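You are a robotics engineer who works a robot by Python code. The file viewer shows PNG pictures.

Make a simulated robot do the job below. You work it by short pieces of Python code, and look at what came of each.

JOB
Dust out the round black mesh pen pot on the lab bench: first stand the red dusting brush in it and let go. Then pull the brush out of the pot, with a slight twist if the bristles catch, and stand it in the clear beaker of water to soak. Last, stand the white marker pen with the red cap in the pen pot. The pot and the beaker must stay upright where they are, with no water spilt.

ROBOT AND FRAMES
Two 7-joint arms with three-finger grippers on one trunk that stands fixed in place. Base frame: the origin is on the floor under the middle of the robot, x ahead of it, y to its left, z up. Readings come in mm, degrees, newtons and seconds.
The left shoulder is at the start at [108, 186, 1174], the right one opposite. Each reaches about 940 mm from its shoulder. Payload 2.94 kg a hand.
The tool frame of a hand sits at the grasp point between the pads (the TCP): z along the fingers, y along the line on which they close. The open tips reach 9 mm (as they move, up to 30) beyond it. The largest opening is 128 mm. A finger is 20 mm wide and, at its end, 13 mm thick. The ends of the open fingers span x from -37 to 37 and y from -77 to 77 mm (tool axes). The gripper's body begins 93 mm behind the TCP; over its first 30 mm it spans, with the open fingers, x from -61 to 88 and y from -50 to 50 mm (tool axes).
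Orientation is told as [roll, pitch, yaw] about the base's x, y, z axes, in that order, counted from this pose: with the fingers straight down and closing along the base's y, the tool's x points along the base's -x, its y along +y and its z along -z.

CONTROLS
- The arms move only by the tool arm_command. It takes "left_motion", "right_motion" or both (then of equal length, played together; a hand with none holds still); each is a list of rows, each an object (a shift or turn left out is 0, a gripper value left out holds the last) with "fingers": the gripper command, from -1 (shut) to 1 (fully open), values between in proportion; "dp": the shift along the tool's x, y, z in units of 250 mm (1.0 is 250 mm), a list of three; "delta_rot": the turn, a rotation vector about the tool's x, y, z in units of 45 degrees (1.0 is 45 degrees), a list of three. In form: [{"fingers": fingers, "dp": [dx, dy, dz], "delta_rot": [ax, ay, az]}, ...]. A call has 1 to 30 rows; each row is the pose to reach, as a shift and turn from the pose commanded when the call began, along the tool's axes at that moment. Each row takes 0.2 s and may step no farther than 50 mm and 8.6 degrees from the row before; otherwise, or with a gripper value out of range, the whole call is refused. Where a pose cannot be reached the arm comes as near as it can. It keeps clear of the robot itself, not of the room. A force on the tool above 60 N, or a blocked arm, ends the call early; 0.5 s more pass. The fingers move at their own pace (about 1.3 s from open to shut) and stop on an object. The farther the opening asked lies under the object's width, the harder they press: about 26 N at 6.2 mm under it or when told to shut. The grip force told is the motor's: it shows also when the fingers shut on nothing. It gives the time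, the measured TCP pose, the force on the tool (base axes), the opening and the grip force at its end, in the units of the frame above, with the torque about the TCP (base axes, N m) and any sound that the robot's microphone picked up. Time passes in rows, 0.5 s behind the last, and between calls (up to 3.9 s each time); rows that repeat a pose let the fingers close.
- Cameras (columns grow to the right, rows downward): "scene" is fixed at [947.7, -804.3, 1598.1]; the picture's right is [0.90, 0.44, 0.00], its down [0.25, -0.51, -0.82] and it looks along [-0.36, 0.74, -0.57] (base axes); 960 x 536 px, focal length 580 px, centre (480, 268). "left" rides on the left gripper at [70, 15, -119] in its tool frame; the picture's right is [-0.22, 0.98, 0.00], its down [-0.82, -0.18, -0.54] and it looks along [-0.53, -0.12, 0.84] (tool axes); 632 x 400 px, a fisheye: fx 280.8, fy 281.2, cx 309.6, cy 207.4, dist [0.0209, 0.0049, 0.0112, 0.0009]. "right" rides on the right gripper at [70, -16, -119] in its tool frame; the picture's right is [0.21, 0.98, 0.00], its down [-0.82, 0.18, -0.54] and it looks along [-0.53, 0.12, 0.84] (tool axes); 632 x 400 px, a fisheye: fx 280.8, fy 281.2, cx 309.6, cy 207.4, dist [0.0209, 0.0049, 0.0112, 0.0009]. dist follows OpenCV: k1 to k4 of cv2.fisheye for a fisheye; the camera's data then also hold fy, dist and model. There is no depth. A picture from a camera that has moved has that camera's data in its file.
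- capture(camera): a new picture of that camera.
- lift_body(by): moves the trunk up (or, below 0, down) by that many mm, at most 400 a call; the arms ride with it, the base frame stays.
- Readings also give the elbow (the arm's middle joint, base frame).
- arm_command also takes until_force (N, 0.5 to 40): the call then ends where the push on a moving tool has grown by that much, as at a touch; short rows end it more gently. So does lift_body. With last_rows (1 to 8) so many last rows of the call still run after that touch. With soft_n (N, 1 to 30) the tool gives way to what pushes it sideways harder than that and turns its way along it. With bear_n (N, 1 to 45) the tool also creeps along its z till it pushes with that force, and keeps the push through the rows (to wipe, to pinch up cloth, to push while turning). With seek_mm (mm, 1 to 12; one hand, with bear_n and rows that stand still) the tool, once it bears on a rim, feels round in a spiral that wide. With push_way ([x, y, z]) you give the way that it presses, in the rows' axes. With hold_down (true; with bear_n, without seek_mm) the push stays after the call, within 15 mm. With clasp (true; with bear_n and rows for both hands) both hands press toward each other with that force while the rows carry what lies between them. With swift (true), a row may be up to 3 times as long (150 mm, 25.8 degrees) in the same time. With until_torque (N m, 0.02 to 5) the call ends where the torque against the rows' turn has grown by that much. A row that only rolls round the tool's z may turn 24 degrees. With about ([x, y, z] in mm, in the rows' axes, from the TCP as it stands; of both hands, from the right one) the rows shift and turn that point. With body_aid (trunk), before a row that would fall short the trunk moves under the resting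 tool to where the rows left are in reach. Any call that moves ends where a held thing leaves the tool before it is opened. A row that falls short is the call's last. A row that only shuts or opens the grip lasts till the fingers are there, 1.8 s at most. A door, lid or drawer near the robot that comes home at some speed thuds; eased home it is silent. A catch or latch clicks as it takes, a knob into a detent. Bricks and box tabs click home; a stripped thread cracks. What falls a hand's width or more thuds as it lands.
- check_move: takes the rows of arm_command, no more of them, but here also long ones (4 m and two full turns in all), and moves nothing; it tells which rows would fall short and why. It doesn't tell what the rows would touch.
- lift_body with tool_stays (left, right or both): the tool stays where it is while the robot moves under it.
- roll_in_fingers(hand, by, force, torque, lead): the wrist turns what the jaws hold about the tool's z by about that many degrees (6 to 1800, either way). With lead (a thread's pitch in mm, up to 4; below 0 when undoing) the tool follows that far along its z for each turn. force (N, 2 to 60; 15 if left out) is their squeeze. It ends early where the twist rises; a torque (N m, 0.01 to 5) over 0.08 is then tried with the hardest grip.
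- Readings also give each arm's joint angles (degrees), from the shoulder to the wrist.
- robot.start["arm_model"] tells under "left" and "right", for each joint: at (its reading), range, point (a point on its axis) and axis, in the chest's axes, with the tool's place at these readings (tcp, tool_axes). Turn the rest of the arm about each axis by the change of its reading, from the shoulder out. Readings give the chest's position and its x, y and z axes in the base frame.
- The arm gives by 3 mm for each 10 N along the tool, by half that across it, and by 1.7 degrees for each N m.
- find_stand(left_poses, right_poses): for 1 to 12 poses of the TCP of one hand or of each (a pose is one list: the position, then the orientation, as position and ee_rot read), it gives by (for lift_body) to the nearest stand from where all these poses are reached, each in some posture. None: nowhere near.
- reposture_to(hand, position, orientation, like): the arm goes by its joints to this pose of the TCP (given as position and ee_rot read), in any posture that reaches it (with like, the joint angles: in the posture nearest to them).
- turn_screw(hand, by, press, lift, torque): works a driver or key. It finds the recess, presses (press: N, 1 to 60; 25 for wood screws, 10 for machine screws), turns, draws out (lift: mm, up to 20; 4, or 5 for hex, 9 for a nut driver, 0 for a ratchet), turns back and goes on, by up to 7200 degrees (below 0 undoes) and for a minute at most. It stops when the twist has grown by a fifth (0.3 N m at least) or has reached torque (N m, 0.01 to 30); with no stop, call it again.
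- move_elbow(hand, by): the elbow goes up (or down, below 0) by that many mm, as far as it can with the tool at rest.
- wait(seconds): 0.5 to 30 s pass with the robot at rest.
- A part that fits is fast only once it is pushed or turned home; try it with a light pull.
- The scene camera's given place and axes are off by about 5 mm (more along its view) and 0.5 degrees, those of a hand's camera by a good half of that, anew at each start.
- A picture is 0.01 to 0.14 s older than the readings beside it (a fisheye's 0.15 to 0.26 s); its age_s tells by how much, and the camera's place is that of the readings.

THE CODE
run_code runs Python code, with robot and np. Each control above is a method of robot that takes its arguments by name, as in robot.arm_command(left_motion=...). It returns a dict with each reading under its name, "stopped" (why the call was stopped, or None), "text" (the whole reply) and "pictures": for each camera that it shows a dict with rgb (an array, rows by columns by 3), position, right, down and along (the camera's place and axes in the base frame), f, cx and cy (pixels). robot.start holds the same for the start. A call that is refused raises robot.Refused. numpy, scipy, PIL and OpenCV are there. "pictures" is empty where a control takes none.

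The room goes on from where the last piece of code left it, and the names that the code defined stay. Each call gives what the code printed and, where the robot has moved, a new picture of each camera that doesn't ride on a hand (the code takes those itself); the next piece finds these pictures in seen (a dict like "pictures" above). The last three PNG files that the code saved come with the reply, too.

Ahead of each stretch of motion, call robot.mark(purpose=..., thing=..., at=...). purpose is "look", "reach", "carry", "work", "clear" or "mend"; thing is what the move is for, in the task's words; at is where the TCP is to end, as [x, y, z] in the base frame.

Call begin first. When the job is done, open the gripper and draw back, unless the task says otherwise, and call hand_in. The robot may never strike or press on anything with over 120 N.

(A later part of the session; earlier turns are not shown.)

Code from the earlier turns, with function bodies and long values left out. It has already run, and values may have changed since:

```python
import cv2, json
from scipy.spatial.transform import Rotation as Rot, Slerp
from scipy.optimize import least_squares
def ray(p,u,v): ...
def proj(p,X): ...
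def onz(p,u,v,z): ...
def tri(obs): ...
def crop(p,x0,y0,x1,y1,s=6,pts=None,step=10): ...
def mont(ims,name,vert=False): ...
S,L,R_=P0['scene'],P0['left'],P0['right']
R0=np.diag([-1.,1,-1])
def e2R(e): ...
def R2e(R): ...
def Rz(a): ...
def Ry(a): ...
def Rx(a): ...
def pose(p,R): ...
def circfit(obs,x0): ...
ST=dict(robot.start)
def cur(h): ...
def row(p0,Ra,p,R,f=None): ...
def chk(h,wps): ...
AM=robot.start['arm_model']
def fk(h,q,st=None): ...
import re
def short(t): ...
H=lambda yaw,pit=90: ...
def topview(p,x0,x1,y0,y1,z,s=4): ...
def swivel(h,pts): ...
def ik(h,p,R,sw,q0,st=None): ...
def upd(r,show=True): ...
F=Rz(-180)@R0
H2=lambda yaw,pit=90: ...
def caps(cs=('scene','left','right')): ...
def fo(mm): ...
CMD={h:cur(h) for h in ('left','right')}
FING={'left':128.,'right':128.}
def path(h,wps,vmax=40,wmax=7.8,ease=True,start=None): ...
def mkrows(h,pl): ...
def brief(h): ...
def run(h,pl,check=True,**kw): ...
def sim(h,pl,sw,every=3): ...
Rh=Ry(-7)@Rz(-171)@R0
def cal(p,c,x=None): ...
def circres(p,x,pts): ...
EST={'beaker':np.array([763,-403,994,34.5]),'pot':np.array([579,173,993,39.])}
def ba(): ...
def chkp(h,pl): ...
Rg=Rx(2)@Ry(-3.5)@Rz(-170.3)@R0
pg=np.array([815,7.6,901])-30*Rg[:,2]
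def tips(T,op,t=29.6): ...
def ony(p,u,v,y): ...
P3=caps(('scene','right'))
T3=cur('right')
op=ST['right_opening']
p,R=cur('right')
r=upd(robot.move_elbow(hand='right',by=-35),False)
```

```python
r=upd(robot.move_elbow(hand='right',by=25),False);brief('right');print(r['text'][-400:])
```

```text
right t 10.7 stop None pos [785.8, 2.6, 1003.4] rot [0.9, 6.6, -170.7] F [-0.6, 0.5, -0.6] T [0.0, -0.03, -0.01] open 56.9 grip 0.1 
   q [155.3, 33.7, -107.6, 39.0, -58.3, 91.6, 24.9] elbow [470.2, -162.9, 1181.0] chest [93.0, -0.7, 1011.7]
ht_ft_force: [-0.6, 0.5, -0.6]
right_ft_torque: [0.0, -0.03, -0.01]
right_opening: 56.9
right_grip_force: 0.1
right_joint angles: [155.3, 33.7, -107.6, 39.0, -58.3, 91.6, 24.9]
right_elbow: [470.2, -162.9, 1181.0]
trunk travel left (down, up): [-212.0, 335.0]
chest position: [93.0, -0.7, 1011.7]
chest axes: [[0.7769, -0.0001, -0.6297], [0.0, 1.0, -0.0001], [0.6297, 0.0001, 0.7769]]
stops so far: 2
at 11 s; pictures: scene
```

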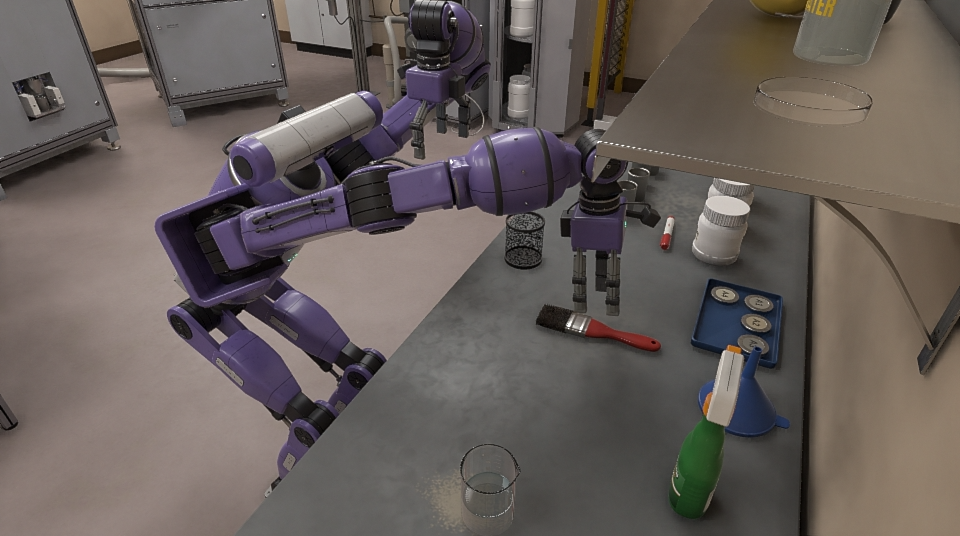

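```python
robot.mark(purpose='reach',thing='red dusting brush',at=[float(v) for v in pg])
r=run('right',path('right',[(pg+[-3,0,15],Rg,52)],vmax=22))
P3=caps(('scene','right'));T3=cur('right')
op=ST['right_opening']
print(np.array(tips(T3,op)))
mont([crop(cal(P3['right'],'right'),170,0,470,330,3,pts=tips(T3,op)+[EST['f1'],EST['f2']],step=20),crop(cal(P3['scene'],'scene'),540,250,680,370,7,pts=tips(T3,op))],'a.png')
```

```text
NOT MOVED right hand would fall short: row 5 (row 5: the arm would meet the robot's body; short by 7.0 mm and 0.0 degrees; the last pose is in reach with the trunk moved by -50.0 mm; with body_aid the robot looks for a place from which the rows are in reach)
[[794.49  32.38 974.71]
 [774.88  29.17 972.41]
 [830.05 -19.45 978.7 ]
 [810.44 -22.66 976.4 ]
 [777.11 -28.12 972.49]
 [757.51 -31.33 970.19]]
at 11 s; pictures: scene, a.png
```

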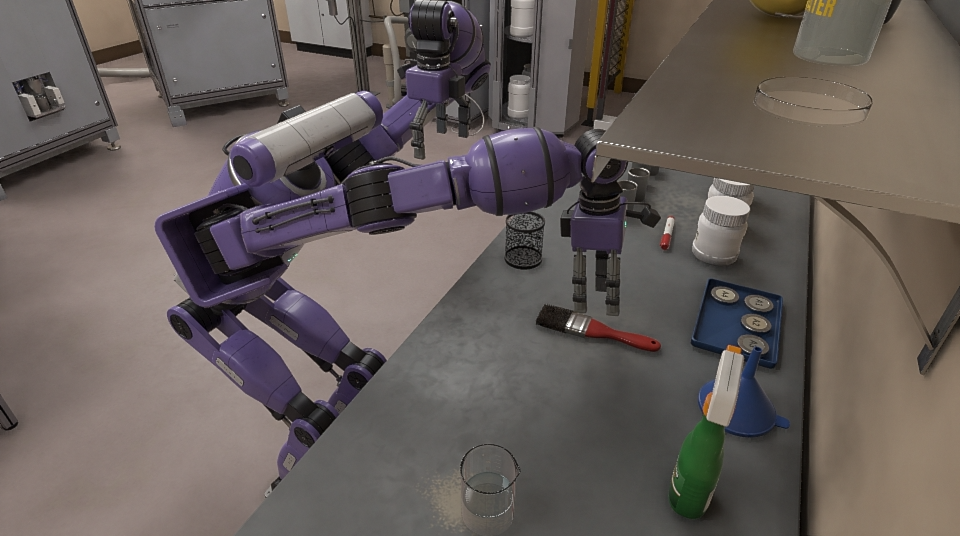

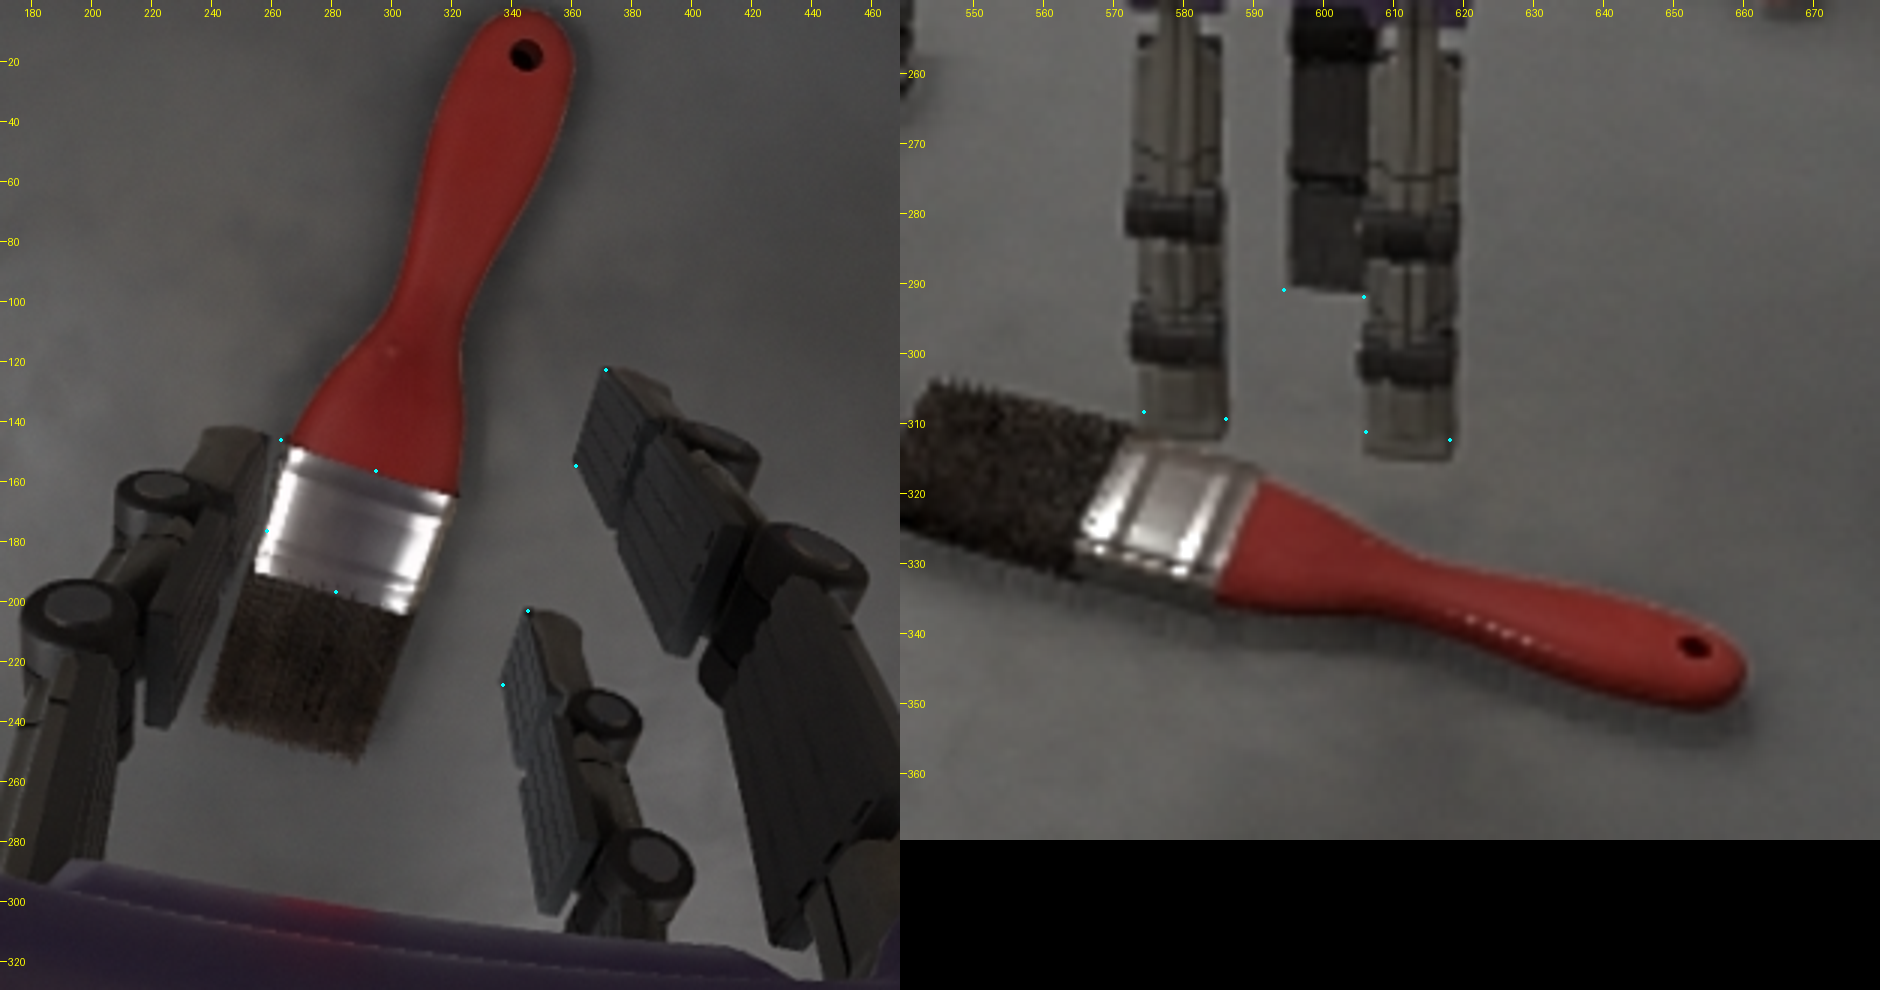

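```python
def stand(by):
    f=by/-150
    a=31.35+7.6*f-0.35*f*(f-1)
    return {'chest position':[65+27.7*f-1.5*f*(f-1),-0.7,1155.7-143.5*f],'chest axes':Ry(a).T}
for by in [-100,-150,-175,-200,-225,-250]:
    for sw in [75,90,110]:
        q,e=ik('right',pg,Rg,sw,np.array(ST['right_joint angles']),stand(by));print(by,sw,q.round(1),round(e,1))
p,R=cur('right')
for z in [990,970,950,931]:
    out=[]
    for x in [785,795,803,808,813]:
        t=chkp('right',path('right',[([x,6,z],Rg)],vmax=8))
        out.append('ok' if 'every' in t else ('body' if 'meet' in t else 'str')+re.search(r'short by ([\d.]+)',t).group(1))
    print(z,out)
```

```text
-100 75 [ 131.9   23.5  -60.5   22.5 -102.8   97.2   17.6] 0.0
-100 90 [134.4  24.6 -75.5  22.6 -88.1  94.1  17.9] 0.0
-100 110 [138.1  24.9 -95.7  22.6 -68.6  90.   17.1] 0.0
-150 75 [ 138.2   24.8  -60.7   22.3 -102.1  101.1   17.9] 0.0
-150 90 [140.7  25.8 -75.8  22.4 -87.3  98.   18.1] 0.0
-150 110 [144.3  26.1 -96.1  22.4 -67.8  94.   17.3] 0.0
-175 75 [ 141.9   24.3  -61.    19.8 -102.   102.7   16.7] 0.0
-175 90 [144.1  25.3 -76.1  19.8 -87.2 100.   17. ] 0.0
-175 110 [147.3  25.5 -96.3  19.9 -67.6  96.4  16.2] 0.0
-200 75 [ 146.8   21.4  -61.5   11.3 -102.6  103.7   12.5] 0.0
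-200 90 [148.1  22.  -76.5  11.6 -87.6 102.1  12.7] 0.0
-200 110 [150.   22.1 -96.6  11.6 -67.8 100.   12.3] 0.0
-225 75 [152.2  22.  -87.3  10.2 -77.2 102.8  12. ] 2.6
-225 90 [152.2  22.  -87.3  10.2 -77.2 102.8  12. ] 2.6
-225 110 [153.   22.  -97.7  10.3 -67.  101.8  11.8] 2.6
-250 75 [155.2  22.6 -87.3  10.2 -77.3 104.3  12.2] 5.9
-250 90 [155.2  22.6 -87.4  10.2 -77.3 104.3  12.2] 5.9
-250 110 [156.   22.6 -97.4  10.3 -67.3 103.4  11.9] 5.9
990 ['ok', 'ok', 'ok', 'body4.0', 'body7.0']
970 ['ok', 'ok', 'ok', 'body5.0', 'body7.0']
950 ['ok', 'ok', 'ok', 'body5.0', 'body8.0']
931 ['ok', 'ok', 'ok', 'body5.0', 'body8.0']
at 11 s; pictures: scene
```

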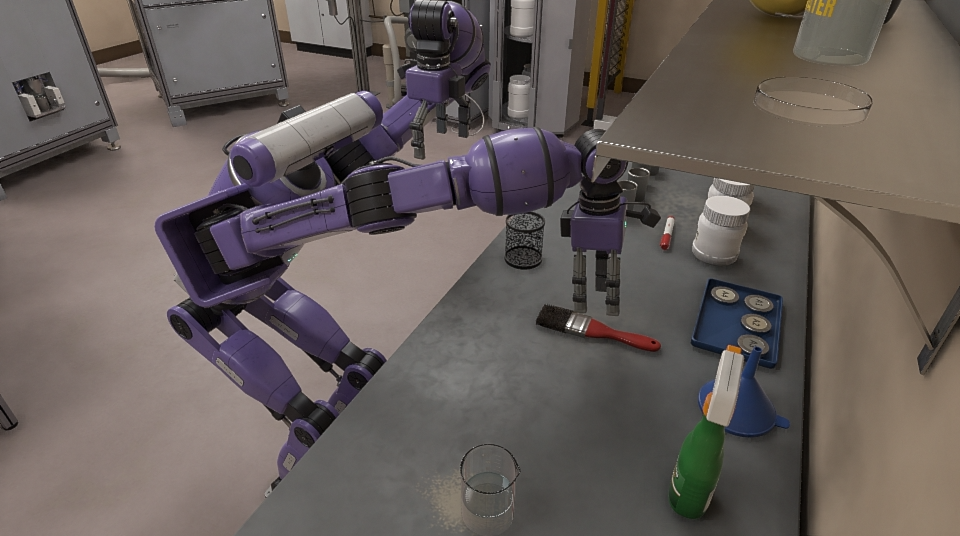

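```python
sw0=swivel('right',fk('right',ST['right_joint angles'])[2]);print(sw0)
for x in [700,760]:
  for z in [800,870,930,990,1040]:
    pl=[(np.array([x,-60.,z]),Rg,None)]+[(np.array([x,-60.+10*i,z]),Rg,None) for i in range(1,30)]
    t=chkp('right',pl)
    if 'every' in t: print(x,z,'ok');continue
    i=int(re.search(r'\(row (\d+)',t).group(1))-1
    q,e=ik('right',pl[max(i-1,0)][0],Rg,sw0,np.array(ST['right_joint angles']))
    print(x,z,pl[i][0],q.round(0),short(t))
```

```text
121.35339860348469
700 800 [700. 210. 800.] [ 144.   17. -105.   49.  -63.   75.   48.] row 28: the arm would meet the robot's body; short by 10.0 mm and 0.0 degrees; another posture of the arm reaches the last pose
700 870 [700. 220. 870.] [ 149.   15. -103.   43.  -60.   82.   45.] row 29: the arm would meet the robot's body; short by 10.0 mm and 0.0 degrees; another posture of the arm reaches the last pose
700 930 ok
700 990 [700. 220. 990.] [ 155.    8. -100.   21.  -57.   97.   35.] row 29: the arm is stretched; short by 5.0 mm and 0.0 degrees; no clear posture reaches the last pose from here; it does with the tool turned by [12.0, -9.0, 0.0] degrees about the base axes
700 1040 [ 700.  190. 1040.] [ 159.   11. -100.   20.  -57.  102.   33.] row 26: the arm is stretched; short by 4.0 mm and 0.0 degrees; no clear posture reaches the last pose from here; it does with the tool turned by [24.0, -17.0, 1.0] degrees about the base axes
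760 800 [760. 110. 800.] [ 142.   26. -107.   48.  -62.   75.   37.] row 18: the arm would meet the robot's body; short by 9.0 mm and 0.0 degrees; no clear posture reaches the last pose from here; it does with the tool turned by [24.0, -17.0, 1.0] degrees about the base axes
760 870 [760. 130. 870.] [ 146.   22. -105.   40.  -59.   82.   34.] row 20: the arm would meet the robot's body; short by 9.0 mm and 0.0 degrees; no clear posture reaches the last pose from here; it does with the tool turned by [24.0, -17.0, 1.0] degrees about the base axes
760 930 [760. 130. 930.] [ 150.   20. -105.   32.  -57.   89.   31.] row 20: the arm would meet the robot's body; short by 9.0 mm and 0.0 degrees; no clear posture reaches the last pose from here; it does with the tool turned by [5.0, -30.0, -1.0] degrees about the base axes
760 990 [760. 110. 990.] [ 153.   20. -104.   25.  -56.   96.   26.] row 18: the arm would meet the robot's body; short by 10.0 mm and 0.0 degrees; no clear posture reaches the last pose from here; it does with the tool turned by [24.0, -17.0, 1.0] degrees about the base axes
760 1040 [ 760.   80. 1040.] [ 156.   19. -105.   16.  -56.  103.   20.] row 15: the arm is stretched; short by 8.0 mm and 0.0 degrees; no clear posture reaches the last pose from here
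at 11 s; pictures: scene
```

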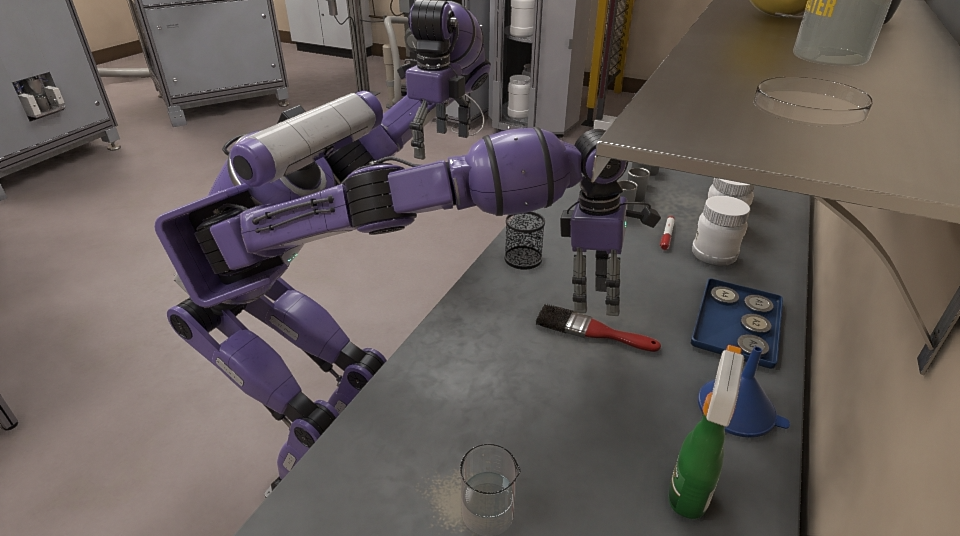

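```python
for by in [-150,-170,-185,-200]:
    for sw in [120,140,160]:
        q,e=ik('right',pg,Rg,sw,np.array(ST['right_joint angles']),stand(by));print(by,sw,q.round(1),round(e,1))
for yp,ym,yb in [(75,55,25),(60,40,10),(45,30,0),(90,70,45),(30,20,0)]:
    keys=[('grasp',[800,6,931],Rg),('lift',[770,8,1010],Rz(10)@Ry(-10)@F),('overpot',[578,150,1160],H2(yp)),('inpot',[578,150,1040],H2(yp)),('overpot',[578,150,1180],H2(yp)),('mid',[690,-100,1190],H2(ym)),('overb',[745,-401,1180],H2(yb)),('inb',[745,-401,1060],H2(yb))]
    print(yp,ym,yb,chk('right',[(k[1],k[2]) for k in keys])[:220])
for yaw in [90,-90]:
    for a in [10,13]:
        print('mk',yaw,a,chk('left',[([650,300,1100],Rz(yaw/2)@R0),([840,385,931],Ry(-a)@Rz(yaw)@R0)])[:220])
```

```text
-150 120 [ 146.1   25.7 -106.2   22.4  -58.1   92.1   16.3] 0.0
-150 140 [ 149.3   24.  -126.3   22.2  -38.5   89.1   13.5] 0.0
-150 160 [ 151.7   21.3 -146.2   22.   -18.8   87.2   10. ] 0.0
-170 120 [ 148.4   25.3 -106.4   20.5  -57.9   94.2   15.6] 0.0
-170 140 [ 151.3   23.8 -126.5   20.4  -38.3   91.4   13. ] 0.0
-170 160 [ 153.5   21.3 -146.4   20.2  -18.7   89.7    9.8] 0.0
-185 120 [ 149.9   24.5 -106.5   18.   -57.8   96.1   14.5] 0.0
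-185 140 [ 152.5   23.1 -126.6   17.8  -38.2   93.7   12.3] 0.0
-185 160 [ 154.4   20.9 -146.6   17.6  -18.6   92.2    9.4] 0.0
-200 120 [ 150.9   21.9 -106.7   11.5  -57.9   99.1   11.7] 0.0
-200 140 [ 152.4   20.8 -127.    11.   -38.    97.7   10.1] 0.0
-200 160 [ 153.6   19.4 -147.    10.9  -18.2   96.7    8.4] 0.0
75 55 25 right hand would fall short: row 3, 4, 5, 7, 8 (row 3: the arm would meet the robot's body; short by 25.0 mm and 8.0 degrees; another posture of the arm reaches the last pose; with body_aid the robot looks for a place fr
60 40 10 right hand would fall short: row 3, 4, 5, 8 (row 3: the arm would meet the robot's body; short by 23.0 mm and 8.0 degrees; another posture of the arm reaches the last pose; with body_aid the robot looks for a place from 
45 30 0 right hand would fall short: row 4, 5, 8 (row 4: the arm would meet the robot's body; short by 97.0 mm and 0.0 degrees; another posture of the arm reaches the last pose; with body_aid the robot looks for a place from whi
90 70 45 right hand would fall short: row 3, 4 (row 3: the arm would meet the robot's body; short by 84.0 mm and 33.0 degrees; another posture of the arm reaches the last pose; with body_aid the robot looks for a place from which
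30 20 0 right hand would fall short: row 4, 8 (row 4: joint 1, 5 at its end (1 is at the shoulder); short by 40.0 mm and 0.0 degrees; another posture of the arm reaches the last pose; with body_aid the robot looks for a place fr
mk 90 10 left hand would fall short: row 2 (row 2: the arm would meet the robot's body; short by 143.0 mm and 25.0 degrees; no clear posture reaches the last pose from here; it does with the tool turned by [0.0, -15.0, 0.0] degre
mk 90 13 left hand would fall short: row 2 (row 2: the arm would meet the robot's body; short by 155.0 mm and 27.0 degrees; the last pose is in reach with the trunk moved by 50.0 mm; with body_aid the robot looks for a place from
mk -90 10 left hand would fall short: row 2 (row 2: the arm would meet the robot's body; short by 166.0 mm and 29.0 degrees; no clear posture reaches the last pose from here; it does with the tool turned by [10.0, -11.0, 2.0] degr
mk -90 13 left hand would fall short: row 2 (row 2: the arm would meet the robot's body; short by 143.0 mm and 25.0 degrees; the last pose is in reach with the trunk moved by 50.0 mm; with body_aid the robot looks for a place from
at 11 s; pictures: scene
```

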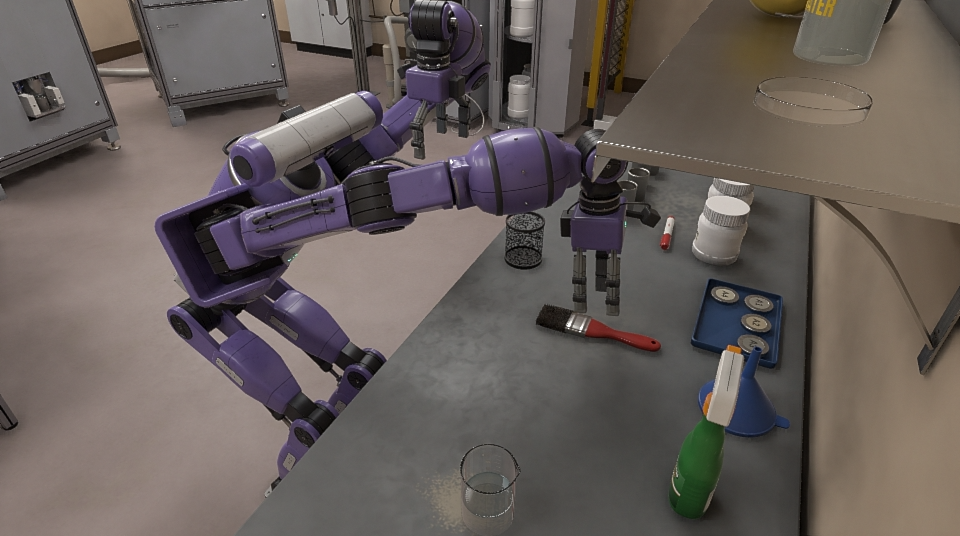

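```python
pt=np.array([790,5,990.]);Rt=Rx(1.5)@Ry(-6)@Rz(-170.3)@R0
q0=np.array(ST['right_joint angles'])
for sw in [75,65,55,45]:
    q,e=ik('right',pt,Rt,sw,q0);print(sw,q.round(1),e,fk('right',q)[2][3],'mid',fk('right',(q+q0)/2)[0])
```

```text
75 [ 139.8   31.6  -59.6   37.6 -100.6  106.    26.7] 4.640972726437918e-13 [ 496.06 -165.67 1106.48] mid [782.92  18.85 996.05]
65 [ 137.4   29.8  -49.5   37.5 -110.3  109.3   25.7] 2.4333931412483557e-13 [ 498.62 -159.52 1093.24] mid [781.5   25.55 997.57]
55 [ 135.3   27.5  -39.5   37.4 -120.2  112.3   24.1] 1.703359705599035e-13 [ 500.17 -151.31 1081.2 ] mid [ 780.35   33.21 1000.59]
45 [ 133.6   25.   -29.9   37.3 -130.4  115.    22. ] 0.0003330499866614083 [ 500.69 -141.48 1070.8 ] mid [ 779.66   41.54 1005.35]
at 11 s; pictures: none, as the robot has not moved
```

```python
q,e=ik('right',pt,Rt,70,q0)
robot.mark(purpose='mend',thing='red dusting brush',at=[float(v) for v in pt])
try:
    r=upd(robot.reposture_to(hand='right',position=[float(v) for v in pt],orientation=[float(v) for v in R2e(Rt)],like=[float(v) for v in q]),False)
    brief('right');print(r['text'][-400:]);CMD['right']=(pt,Rt) if r['stopped'] is None else cur('right')
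except robot.Refused as ex: print('refused',ex)
```

```text
refused it found no way there; nothing moved
at 11 s; pictures: scene
```

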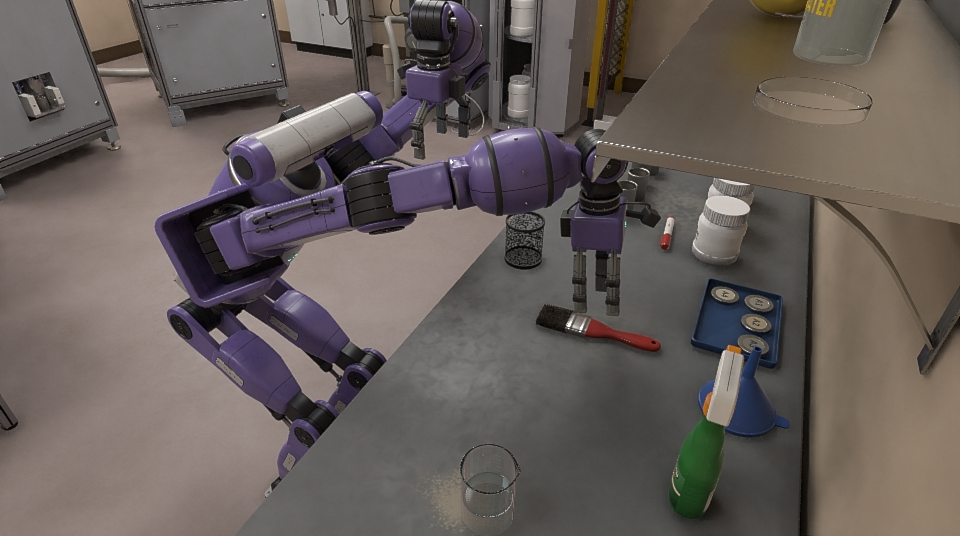

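```python
def jac(h,q,st=None):
    st=st or ST
    m=AM[h];Rr=np.eye(3);t=np.zeros(3);pts=[];ax=[]
    for i in range(7):
        a=np.array(m['axis'][i]);a=a/np.linalg.norm(a);p=np.array(m['point'][i])
        pts.append(Rr@p+t);ax.append(Rr@a)
        Ri=cv2.Rodrigues(a*np.radians(q[i]-m['at'][i]))[0]
        t=t+Rr@(p-Ri@p);Rr=Rr@Ri
    C=np.array(st['chest axes']).T;c=np.array(st['chest position'])
    tcp=Rr@np.array(m['tcp'])+t;ax=np.array(ax)
    J=np.r_[C@np.cross(ax,tcp-np.array(pts)).T/1000,C@ax.T]
    return C@tcp+c,C@Rr@np.array(m['tool_axes']).T,J
def track(h,pl,q=None,st=None):
    q=np.array(ST[h+'_joint angles'] if q is None else q,float);lo,hi=np.array(AM[h]['range']).T;out=[]
    for p,R,_ in pl:
        for it in range(25):
            t,Rr,J=jac(h,q,st);e=np.r_[(p-t)/1000,Rot.from_matrix(R@Rr.T).as_rotvec()]
            if np.linalg.norm(e)<2e-4:break
            dq=J.T@np.linalg.solve(J@J.T+1e-4*np.eye(6),e)
            bad=((q>=hi)&(dq>0))|((q<=lo)&(dq<0))
            if bad.any(): J=J*~bad;dq=J.T@np.linalg.solve(J@J.T+1e-4*np.eye(6),e)
            dq*=min(1,0.05/np.abs(dq).max())
            q=np.clip(q+np.degrees(dq),lo,hi)
        out.append(np.r_[q,np.linalg.norm(e)*1000])
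    return np.array(out)
pl=path('right',[([785,5,1010],Rh)],start=(np.array([464.5,-150.3,1094.6]),R0))
print(track('right',pl,[149.9,79.7,-61.8,111.2,-53.1,115,-104.0])[[0,4,8,12,16,20,23]].round(1))
p,R=cur('right')
for tg in [(785,5,700),(700,-100,700),(600,-200,700),(500,-200,750),(600,-400,750),(500,-500,750),(700,-400,800),(600,0,700),(780,-200,750)]:
    pl=[(p+(np.array(tg)-p)*(i+1)/30,R,None) for i in range(30)]
    t=chkp('right',pl);Q=track('right',pl)
    if 'every' in t: print(tg,'ok',Q[-1].round(0));continue
    i=int(re.search(r'\(row (\d+)',t).group(1))-1
    print(tg,Q[i].round(1),t[28:170])
```

```text
[[ 150.4   79.1  -62.6  110.2  -53.4  115.  -101.9    0. ]
 [ 150.8   74.5  -69.   103.4  -58.9  110.4  -79.     0. ]
 [ 151.3   68.9  -75.1   94.9  -63.9  105.5  -53.7    0. ]
 [ 151.8   62.   -80.5   84.8  -67.8  101.1  -28.3    0. ]
 [ 152.    53.6  -85.4   71.8  -70.5   97.8   -3.6    0. ]
 [ 151.6   42.2  -89.7   53.   -72.1   96.4   18.7    0. ]
 [ 150.9   33.9  -91.6   38.1  -72.6   97.    27.1    0. ]]
(785, 5, 700) [ 143.1   37.1 -111.6   57.1  -63.6   70.4   34.5    0.1]  row 20, 23, 24, 25, 26, 27, 28, 29, 30 (row 20: the arm would meet the robot's body; short by 8.0 mm and 0.0 degrees; another posture of the 
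(700, -100, 700) ok [ 141.   55. -120.   89.  -76.   54.   47.    0.]
(600, -200, 700) ok [ 145.   75. -126.  113.  -89.   52.   54.    0.]
(500, -200, 750) ok [ 155.   87. -128.  134.  -94.   60.   64.    0.]
(600, -400, 750) ok [ 148.  100. -125.  104.  -82.   62.   19.    0.]
(500, -500, 750) ok [ 153.  123. -127.  109.  -89.   71.    5.    0.]
(700, -400, 800) ok [ 145.   87. -119.   81.  -71.   67.    9.    0.]
(600, 0, 700) ok [ 147.   47. -122.  105.  -83.   51.   73.    0.]
(780, -200, 750) [ 140.6   58.2 -114.6   69.5  -67.3   65.4   24.8    0.1]  row 27, 28, 29, 30 (row 27: the arm would meet the robot's body; short by 9.0 mm and 0.0 degrees; another posture of the arm reaches the last
at 11 s; pictures: scene
```

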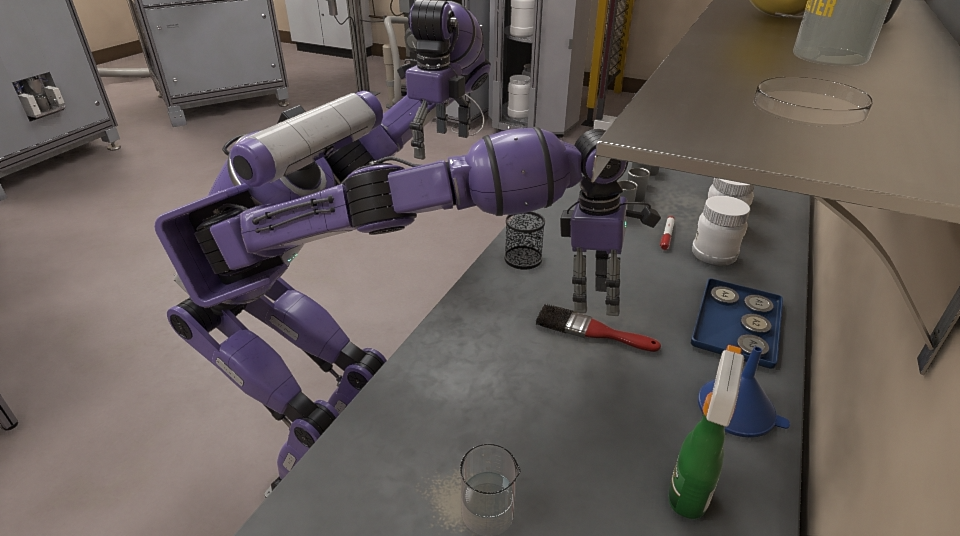

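```python
tip0=np.array([682,4.2,905.]);B0=Rz(1.7)
Rrel=B0.T@Rg;prel=B0.T@(pg-tip0)
def hand_for(tip,B,rel): return np.array(tip,float)+B@rel[0],B@rel[1]
def BV(yaw,lean=0): return Rz(yaw)@Ry(-90+lean)
st=stand(-180)
qg,e=ik('right',pg,Rg,140,np.array(ST['right_joint angles']),st);print(qg)
pot=EST['pot'];bk=EST['beaker']
def summ(Q): return 'end %s j1[%.0f %.0f] j3min %.0f j5[%.0f %.0f] j6[%.0f %.0f] j7[%.0f %.0f] err %.1f step %.0f'%(Q[-1,:7].round(0),Q[:,0].min(),Q[:,0].max(),Q[:,2].min(),Q[:,4].min(),Q[:,4].max(),Q[:,5].min(),Q[:,5].max(),Q[:,6].min(),Q[:,6].max(),Q[:,7].max(),np.abs(np.diff(Q[:,:7],axis=0)).max())
for yaw in [30,45,60,75,90,105]:
    a=hand_for([pot[0],pot[1],1015],BV(yaw),(prel,Rrel));b=hand_for([pot[0],pot[1],905],BV(yaw,8),(prel,Rrel))
    pl=path('right',[(pg+[-15,0,50],Ry(-5)@Rg),a],start=(pg,Rg));Q=track('right',pl,qg,st)
    Q2=track('right',path('right',[b],start=a,vmax=20),Q[-1,:7],st)
    print(yaw,summ(Q),'\n   ',summ(Q2))
```

```text
[ 152.13   23.4  -126.55   18.82  -38.26   92.86   12.6 ]
30 end [ 167.   55.  -92.  134. -155.   75.  101.] j1[155 170] j3min -128 j5[-155 -39] j6[59 90] j7[15 101] err 0.1 step 17 
    end [ 159.   50.  -97.  135. -160.   77.  105.] j1[159 167] j3min -97 j5[-160 -156] j6[76 77] j7[101 105] err 0.2 step 1
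45 end [ 157.   66.  -86.  134. -162.   53.   95.] j1[155 170] j3min -128 j5[-162 -39] j6[43 90] j7[15 95] err 0.2 step 16 
    end [ 140.   60.  -80.  134. -164.   57.   87.] j1[140 157] j3min -87 j5[-164 -162] j6[53 57] j7[87 96] err 0.1 step 4
60 end [ 143.   71.  -74.  128. -160.   28.   84.] j1[143 170] j3min -127 j5[-160 -39] j6[25 90] j7[15 84] err 0.1 step 16 
    end [ 136.   67.  -79.  129. -164.   30.   82.] j1[136 142] j3min -79 j5[-164 -160] j6[28 30] j7[82 84] err 0.2 step 1
75 end [145.  73. -82. 118. -73.  -2.  -3.] j1[145 170] j3min -127 j5[-73 -39] j6[-2 90] j7[-3 24] err 0.2 step 14 
    end [ 150.   69. -100.  120.  -68.   -9.  -12.] j1[145 150] j3min -100 j5[-73 -68] j6[-9 -2] j7[-12 -3] err 0.1 step 3
90 end [123.  64. -54. 105. -25.  26. -59.] j1[123 170] j3min -127 j5[-50 -25] j6[25 90] j7[-59 20] err 0.1 step 13 
    end [120.  63. -62. 108. -31.  24. -61.] j1[120 123] j3min -62 j5[-31 -25] j6[24 26] j7[-61 -59] err 0.1 step 1
105 end [126.  58. -58.  89.  -8.  47. -76.] j1[126 170] j3min -127 j5[-43 -8] j6[41 90] j7[-76 19] err 0.2 step 13 
    end [123.  58. -65.  93. -14.  45. -79.] j1[123 126] j3min -65 j5[-14 -8] j6[45 47] j7[-79 -76] err 0.1 step 1
at 11 s; pictures: none, as the robot has not moved
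```

```python
def ikj1(h,p,R,j1,st=None,seeds=None):
    lo,hi=np.array(AM[h]['range']).T;sol=[]
    for s in seeds or [[65,-100,115,a,b,c] for a in (-100,0,100) for b,c in ((40,0),(-40,0))]:
        def f(x):
            t,Rr,_=jac(h,np.r_[j1,x],st);return np.r_[t-p,Rot.from_matrix(Rr@R.T).as_rotvec(degrees=True)*5]
        s=least_squares(f,s,max_nfev=30);x=(s.x+180)%360-180
        if np.linalg.norm(s.fun)<1 and (x>=lo[1:]).all() and (x<=hi[1:]).all() and not any(np.abs(x-y).max()<2 for y in sol): sol.append(x)
    return [x.round(0) for x in sol]
for yaw in [15,30,45,60,75,90,105]:
    b=hand_for([pot[0],pot[1],905],BV(yaw,8),(prel,Rrel))
    print('pot',yaw,ikj1('right',*b,158,st))
for yaw in [-45,-30,-15,0,15,30,45]:
    for pit in [0,25]:
        Rr=H2(yaw,90-pit);print('beak',yaw,pit,ikj1('right',np.array([bk[0],bk[1],1075])-Rr[:,2]*10,Rr,158,st,[[115,-120,95,a,b,0] for a in (-100,0,100) for b in (40,-40)]))
```

```text
pot 15 [array([  39.,  -92.,  129., -151.,   98.,  105.]), array([ 39., -92., 129.,  29., -98., -75.])]
pot 30 [array([  50.,  -96.,  135., -160.,   78.,  103.]), array([ 50., -96., 135.,  20., -78., -77.])]
pot 45 [array([  60., -101.,  134.,    9.,  -54.,  -75.])]
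pot 60 [array([  67., -105.,  129.,   -8.,  -29.,  -65.])]
pot 75 [array([  68., -110.,  120.,  -75.,  -14.,   -3.])]
pot 90 [array([  64., -114.,  108., -130.,  -30.,   50.]), array([  64., -114.,  108.,   50.,   30., -130.])]
pot 105 [array([  57., -118.,   93., -141.,  -52.,   60.]), array([  57., -118.,   93.,   39.,   52., -120.])]
beak -45 0 [array([  86., -114.,  109., -160.,   94.,  101.]), array([  86., -114.,  109.,   20.,  -94.,  -79.])]
beak -45 25 [array([  86., -100.,   99., -132.,   92.,   85.]), array([  86., -100.,   99.,   48.,  -92.,  -95.])]
beak -30 0 [array([  97., -113.,  116.,   15.,  -76.,  -83.])]
beak -30 25 [array([  95.,  -98.,  105., -130.,   78.,   74.]), array([  95.,  -98.,  105.,   50.,  -78., -106.])]
beak -15 0 [array([ 107., -112.,  117.,   12.,  -54.,  -87.])]
beak -15 25 [array([ 102.,  -98.,  106., -123.,   62.,   60.]), array([ 102.,  -98.,  106.,   57.,  -62., -120.])]
beak 0 0 [array([ 113., -112.,  113.,   13.,  -29.,  -92.])]
beak 0 25 [array([ 107.,  -98.,  102., -108.,   48.,   38.]), array([ 107.,  -98.,  102.,   72.,  -48., -142.])]
beak 15 0 [array([ 116., -113.,  104., -136.,    4.,   56.])]
beak 15 25 [array([ 109., -100.,   94.,  -80.,   41.,    4.])]
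beak 30 0 [array([ 113., -116.,   91.,    8.,   23.,  -87.])]
beak 30 25 [array([ 106., -103.,   82.,  -49.,   46.,  -31.]), array([ 106., -103.,   82.,  131.,  -46.,  149.])]
beak 45 0 [array([ 105., -123.,   73.,   18.,   49.,  -93.]), array([ 105., -123.,   73., -162.,  -49.,   87.])]
beak 45 25 [array([ 100., -108.,   65.,  -26.,   61.,  -58.]), array([ 100., -108.,   65.,  154.,  -61.,  122.])]
at 11 s; pictures: none, as the robot has not moved
```

```python
Sc=cal(S,'scene');Lc=cal(L,'left')
mA=tri([(Sc,664,246.5),(Lc,411,271)])[0];mB=tri([(Sc,670,218.5),(Lc,459.5,258)])[0];print(mA,mB)
for n,(u,v) in dict(jarL=(691.5,248),jarR=(739,251),cup=(624,209)).items(): print(n,onz(Sc,u,v,905))
ql=np.array(ST['left_joint angles']);pl0=jac('left',ql,st)[:2];print(pl0[0])
md=(mB-mA)/np.linalg.norm(mB-mA);myaw=np.degrees(np.arctan2(md[1],md[0]));print(myaw)
Rm=Rz(myaw)@Rx(-12)@R0;print(Rm)
pm=mA+md*28+[0,0,-5]-30*Rm[:,2]
Q=track('left',path('left',[(pm+[-35,0,70],Rm),(pm,Rm)],start=pl0),ql,st);print(summ(Q))
qm,e=ik('left',pm,Rm,140,Q[-1,:7],st);print(qm,e)
M0=Rz(myaw+180);mrel=(M0.T@(pm-mB),M0.T@Rm)
# bring hand to horizontal, camera on top
for yaw in [-15,-30,-45,-60,-75,-90]:
  for lean in [10,20]:
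    Rr=H2(yaw,90-lean);a=(np.array([pot[0],pot[1],1120])-Rr[:,2]*20,Rr);b=(a[0]+[0,0,-85],Rr)
    Q=track('left',path('left',[(pm+[-20,0,60],Rm),a],start=(pm,Rm)),qm,st)
    Q2=track('left',path('left',[b],start=a,vmax=20),Q[-1,:7],st)
    print(yaw,lean,summ(Q),'\n   ',summ(Q2))
```

```text
[848.16 343.41 906.22] [836.85 477.89 906.57]
jarL [903.77 365.48 905.  ]
jarR [999.65 399.12 905.  ]
cup [725.08 473.52 905.  ]
[ 376.84  184.08 1089.76]
94.80601986268066
[[ 0.08 -0.97  0.21]
 [-1.   -0.08  0.02]
 [ 0.   -0.21 -0.98]]
end [144.  61. -98.  32. 106. -88.  96.] j1[144 170] j3min -99 j5[105 139] j6[-115 -88] j7[74 99] err 6.8 step 7
[ 154.23   56.65 -140.4    31.72  141.55  -79.37   89.64] 3.992141543757512e-13
-15 10 end [ 76. 147. -34. 129. 142.   8. 172.] j1[73 170] j3min -143 j5[103 142] j6[-83 8] j7[89 172] err 138.8 step 66 
    end [ 60. 147. -26. 144. 164.  32. 151.] j1[60 75] j3min -36 j5[140 164] j6[9 32] j7[150 172] err 138.2 step 24
-15 20 end [ 75. 147. -29. 122. 145. -10. 172.] j1[75 170] j3min -143 j5[104 145] j6[-83 -10] j7[89 172] err 191.1 step 69 
    end [ 68. 147. -35. 132. 141.   7. 172.] j1[68 75] j3min -35 j5[141 145] j6[-9 7] j7[172 172] err 147.2 step 4
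-30 10 end [ 84. 147. -28. 138. 158.   3. 159.] j1[84 170] j3min -142 j5[112 158] j6[-83 3] j7[89 172] err 15.1 step 63 
    end [ 71. 147. -32. 144. 137.  20. 172.] j1[71 83] j3min -33 j5[136 158] j6[3 20] j7[156 172] err 7.7 step 16
-30 20 end [ 81. 147. -22. 130. 148. -14. 172.] j1[81 170] j3min -142 j5[112 148] j6[-84 -14] j7[89 172] err 100.6 step 69 
    end [ 75. 147. -29. 140. 141.   2. 172.] j1[75 80] j3min -29 j5[141 148] j6[-13 2] j7[172 172] err 12.3 step 3
-45 10 end [143. 124. -75. 131. 125. -25. 172.] j1[143 170] j3min -141 j5[121 143] j6[-84 -25] j7[89 172] err 0.2 step 21 
    end [141. 127. -89. 137. 127. -14. 159.] j1[141 142] j3min -89 j5[125 127] j6[-24 -14] j7[159 171] err 0.1 step 3
-45 20 end [112. 123. -42. 125. 132. -35. 172.] j1[112 170] j3min -141 j5[121 142] j6[-84 -35] j7[89 172] err 20.1 step 58 
    end [112. 127. -56. 133. 134. -21. 162.] j1[112 112] j3min -56 j5[132 134] j6[-34 -21] j7[162 171] err 0.2 step 3
-60 10 end [ 170.  120. -104.  119.  150.  -39.  140.] j1[155 170] j3min -141 j5[140 150] j6[-85 -39] j7[89 140] err 0.2 step 10 
    end [ 168.  124. -116.  125.  155.  -33.  125.] j1[168 170] j3min -116 j5[150 155] j6[-38 -33] j7[125 139] err 0.1 step 3
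-60 20 end [170. 116. -99. 115. 141. -49. 151.] j1[156 170] j3min -141 j5[137 145] j6[-86 -49] j7[89 151] err 0.2 step 13 
    end [ 165.  120. -107.  122.  142.  -41.  141.] j1[165 170] j3min -107 j5[141 142] j6[-49 -41] j7[141 151] err 0.1 step 2
-75 10 end [ 170.  117. -108.  112.  164.  -53.  125.] j1[156 170] j3min -141 j5[141 164] j6[-90 -53] j7[89 125] err 47.5 step 11 
    end [ 170.  124. -116.  119.  164.  -50.  114.] j1[170 170] j3min -116 j5[164 164] j6[-53 -50] j7[114 125] err 70.4 step 4
-75 20 end [ 170.  110. -105.  103.  159.  -61.  129.] j1[155 170] j3min -141 j5[141 159] j6[-91 -61] j7[89 129] err 0.2 step 12 
    end [ 165.  113. -111.  110.  161.  -54.  118.] j1[165 170] j3min -111 j5[159 161] j6[-60 -54] j7[118 128] err 0.2 step 2
-90 10 end [ 87.  94. -16.  92. 164. -74. 123.] j1[87 169] j3min -141 j5[141 164] j6[-99 -74] j7[86 123] err 0.2 step 38 
    end [ 68.  93.  -8.  96. 164. -70. 113.] j1[68 85] j3min -15 j5[164 164] j6[-73 -70] j7[113 122] err 0.2 step 4
-90 20 end [121. 100. -54.  90. 164. -77. 121.] j1[121 170] j3min -141 j5[141 164] j6[-99 -77] j7[86 121] err 0.2 step 28 
    end [ 92. 101. -34.  96. 164. -72. 113.] j1[92 119] j3min -52 j5[164 164] j6[-77 -72] j7[113 121] err 0.1 step 6
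at 11 s; pictures: none, as the robot has not moved
```

```python
robot.mark(purpose='reach',thing='red dusting brush',at=[float(v) for v in pg])
r=upd(robot.lift_body(by=-35),False);brief('right');brief('left')
CMD={h:cur(h) for h in ('left','right')}
for x,a,b in [(815,3.5,2),(815,3.8,2),(815,3.8,2.5),(813,3.6,2)]:
    R_g=Rx(b)@Ry(-a)@Rz(-170.3)@R0
    p_g=np.array([x,7.6,901])-30*R_g[:,2]
    pl=path('right',[(p_g+[-2,0,15],R_g),(p_g,R_g)],vmax=12)
    print(x,a,b,summ(track('right',pl)),short(chkp('right',pl)))
print(fk('right',ST['right_joint angles'])[0])
```

```text
right t 11.8 stop None pos [784.5, 3.2, 968.8] rot [0.9, 6.7, -170.7] F [-0.1, 1.8, 0.1] T [-0.01, 0.01, -0.01] open 56.9 grip 0.0 
   q [159.0, 36.3, -109.4, 44.6, -57.3, 90.0, 27.5] elbow [478.0, -178.5, 1155.9] chest [104.0, 0.5, 975.8]
left t 11.8 stop None pos [378.4, 184.4, 1079.2] rot [-0.2, 1.3, -0.1] F [-0.7, 0.3, 0.3] T [0.0, -0.05, 0.0] open 128.0 grip 0.0 
   q [169.1, 90.0, -71.3, 120.2, 141.5, -115.3, 80.0] elbow [311.2, 467.4, 1154.1] chest [104.0, 0.5, 975.8]
815 3.5 2 end [ 152.   28. -108.   25.  -56.   94.   18.] j1[152 158] j3min -109 j5[-57 -56] j6[91 96] j7[16 26] err 0.2 step 7 row 3: the arm would meet the robot's body; short by 12.0 mm and 1.0 degrees; the last pose is in reach with the trunk moved by -50.0 mm
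815 3.8 2 end [ 152.   29. -108.   27.  -56.   93.   18.] j1[152 158] j3min -109 j5[-57 -56] j6[90 95] j7[17 27] err 0.2 step 7 row 5: the arm would meet the robot's body; short by 8.0 mm and 0.0 degrees; the last pose is in reach with the trunk moved by -50.0 mm
815 3.8 2.5 end [ 152.   29. -108.   27.  -56.   93.   18.] j1[152 158] j3min -109 j5[-57 -56] j6[90 95] j7[18 27] err 0.2 step 6 row 3: the arm would meet the robot's body; short by 10.0 mm and 1.0 degrees; the last pose is in reach with the trunk moved by -50.0 mm
813 3.6 2 end [ 152.   29. -108.   28.  -56.   93.   19.] j1[152 158] j3min -109 j5[-57 -56] j6[90 95] j7[18 27] err 0.2 step 6 row 3: the arm would meet the robot's body; short by 10.0 mm and 1.0 degrees; the last pose is in reach with the trunk moved by -50.0 mm
[785.99   3.46 970.4 ]
at 12 s; pictures: scene
```

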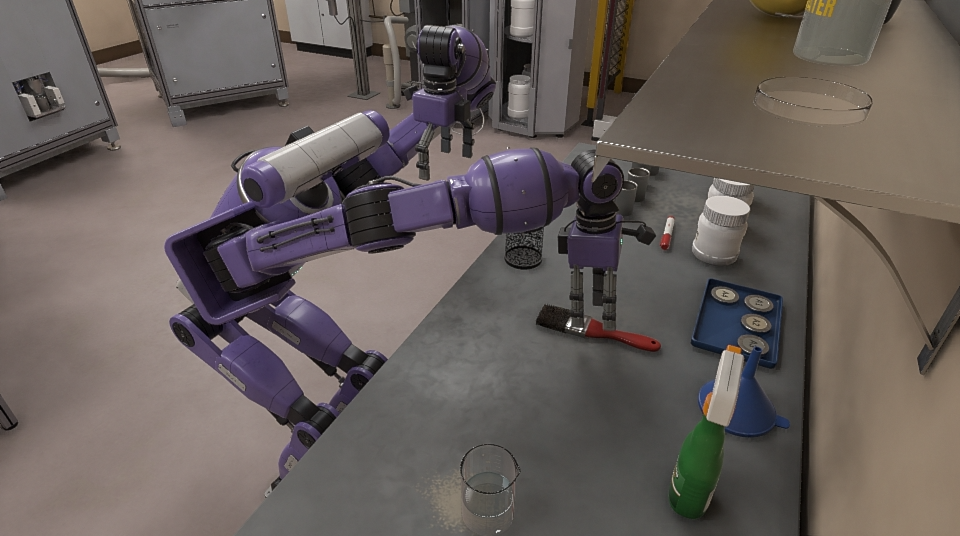

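```python
p,R=cur('right')
def probe(h,tg,Rt=None,n=30):
    p,R=CMD[h];Rt=R if Rt is None else Rt
    sl=Slerp([0,1],Rot.from_matrix([R,Rt]))
    pl=[(p+(np.array(tg)-p)*(i+1)/n,sl((i+1)/n).as_matrix(),None) for i in range(n)]
    t=chkp(h,pl);Q=track(h,pl)
    if 'every' in t: print(np.array(tg),n,'ok',Q[-1].round(1));return
    i=int(re.search(r'\(row (\d+)',t).group(1))-1
    print(np.array(tg),n,Q[i].round(1),re.sub(r' and .*','',t[28:]))
for n in [1,2,3,4,6,10,20,30]: probe('right',pg,Rg,n)
for d in [(60,0,0),(60,0,-40),(60,0,-100),(60,0,-200),(0,0,-300),(0,200,0),(0,200,-100),(0,0,150),(-150,0,250),(100,-200,0),(100,-200,-100),(50,-500,-100)]: probe('right',p+d)
```

```text
[813.17   6.55 930.93] 1 [ 151.8   27.8 -108.4   25.2  -55.8   94.1   17.5    0. ]  row 1 (row 1: the arm would meet the robot's body; short by 12.0 mm
[813.17   6.55 930.93] 2 [ 151.9   27.9 -108.4   25.3  -55.8   94.    17.6    0.1]  row 2 (row 2: the arm would meet the robot's body; short by 12.0 mm
[813.17   6.55 930.93] 3 [ 151.8   27.9 -108.4   25.2  -55.8   94.1   17.6    0. ]  row 3 (row 3: the arm would meet the robot's body; short by 16.0 mm
[813.17   6.55 930.93] 4 [ 151.9   27.9 -108.4   25.3  -55.8   94.    17.6    0.1]  row 4 (row 4: the arm would meet the robot's body; short by 11.0 mm
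[813.17   6.55 930.93] 6 [ 151.8   27.8 -108.4   25.2  -55.8   94.1   17.5    0. ]  row 6 (row 6: the arm would meet the robot's body; short by 8.0 mm
[813.17   6.55 930.93] 10 [ 152.7   29.2 -108.5   28.4  -55.9   93.3   19.1    0. ]  row 9 (row 9: the arm would meet the robot's body; short by 5.0 mm
[813.17   6.55 930.93] 20 ok [ 151.9   27.9 -108.4   25.4  -55.8   94.    17.6    0.2]
[813.17   6.55 930.93] 30 ok [ 151.9   27.9 -108.4   25.3  -55.8   94.    17.6    0.1]
[844.5   3.2 968.8] 30 [ 154.    24.9 -109.3   18.5  -57.5   96.6   15.     0.1]  row 17, 18, 19, 20, 21, 22, 23, 24, 25, 26, 27, 28, 29, 30 (row 17: the arm would meet the robot's body; short by 4.0 mm
[844.5   3.2 928.8] 30 [ 151.4   23.9 -109.4   17.1  -57.8   94.5   14.2    0.1]  row 22, 23, 24, 25, 26, 27, 28, 29, 30 (row 22: the arm would meet the robot's body; short by 5.0 mm
[844.5   3.2 868.8] 30 [ 151.2   30.5 -109.9   33.3  -58.2   87.2   21.5    0.1]  row 20, 23, 24, 25, 26, 27, 28, 29, 30 (row 20: the arm would meet the robot's body; short by 4.0 mm
[844.5   3.2 768.8] 30 [ 150.7   34.4 -110.7   44.   -59.2   81.8   26.7    0.1]  row 15, 20, 21, 22, 23, 24, 25, 26, 27, 28, 29, 30 (row 15: the arm would meet the robot's body; short by 7.0 mm
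[784.5   3.2 668.8] 30 [ 145.5   38.8 -114.2   62.   -63.8   67.2   37.1    0.1]  row 22, 23, 24, 25, 26, 27, 28, 29, 30 (row 22: the arm would meet the robot's body; short by 11.0 mm
[784.5 203.2 968.8] 30 [ 154.9   13.5 -107.8   11.6  -57.1   98.6   20.7    2.2]  row 15, 16, 17, 18, 19, 20, 21, 22, 23, 24, 25, 26, 27, 28, 29, 30 (row 15: the arm is stretched; short by 8.0 mm
[784.5 203.2 868.8] 30 [ 153.3   18.4 -108.6   27.2  -56.7   89.7   28.7    0. ]  row 17, 19, 20, 21, 22, 23, 24, 25, 26, 27, 28, 29, 30 (row 17: the arm would meet the robot's body; short by 8.0 mm
[ 784.5    3.2 1118.8] 30 [ 160.4   22.9 -108.4   11.4  -57.8  106.2   12.6    1.9]  row 18, 19, 20, 21, 22, 23, 24, 25, 26, 27, 28, 29, 30 (row 18: the arm is stretched; short by 5.0 mm
[ 634.5    3.2 1218.8] 30 [170.   40.9 -90.1  48.5 -64.7 111.8  36.5   0. ]  row 22, 23, 24, 25, 26, 27, 28, 29, 30 (row 22: the arm would meet the robot's body; short by 9.0 mm
[ 884.5 -196.8  968.8] 30 [ 154.3   37.1 -110.2   28.6  -58.6   94.1   11.8    0. ]  row 14, 16, 17, 18, 19, 20, 21, 22, 23, 24, 25, 26, 27, 28, 29, 30 (row 14: the arm would meet the robot's body; short by 7.0 mm
[ 884.5 -196.8  868.8] 30 [ 152.6   41.2 -110.8   39.3  -59.2   87.6   16.5    0.1]  row 14, 19, 20, 21, 22, 23, 24, 25, 26, 27, 28, 29, 30 (row 14: the arm would meet the robot's body; short by 7.0 mm
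[ 834.5 -496.8  868.8] 30 [ 147.8   63.4 -113.1   38.8  -61.5   86.4   -6.7    0. ]  row 22, 23, 24, 25, 26, 27, 28, 29, 30 (row 22: the arm would meet the robot's body; short by 17.0 mm
at 12 s; pictures: scene
```

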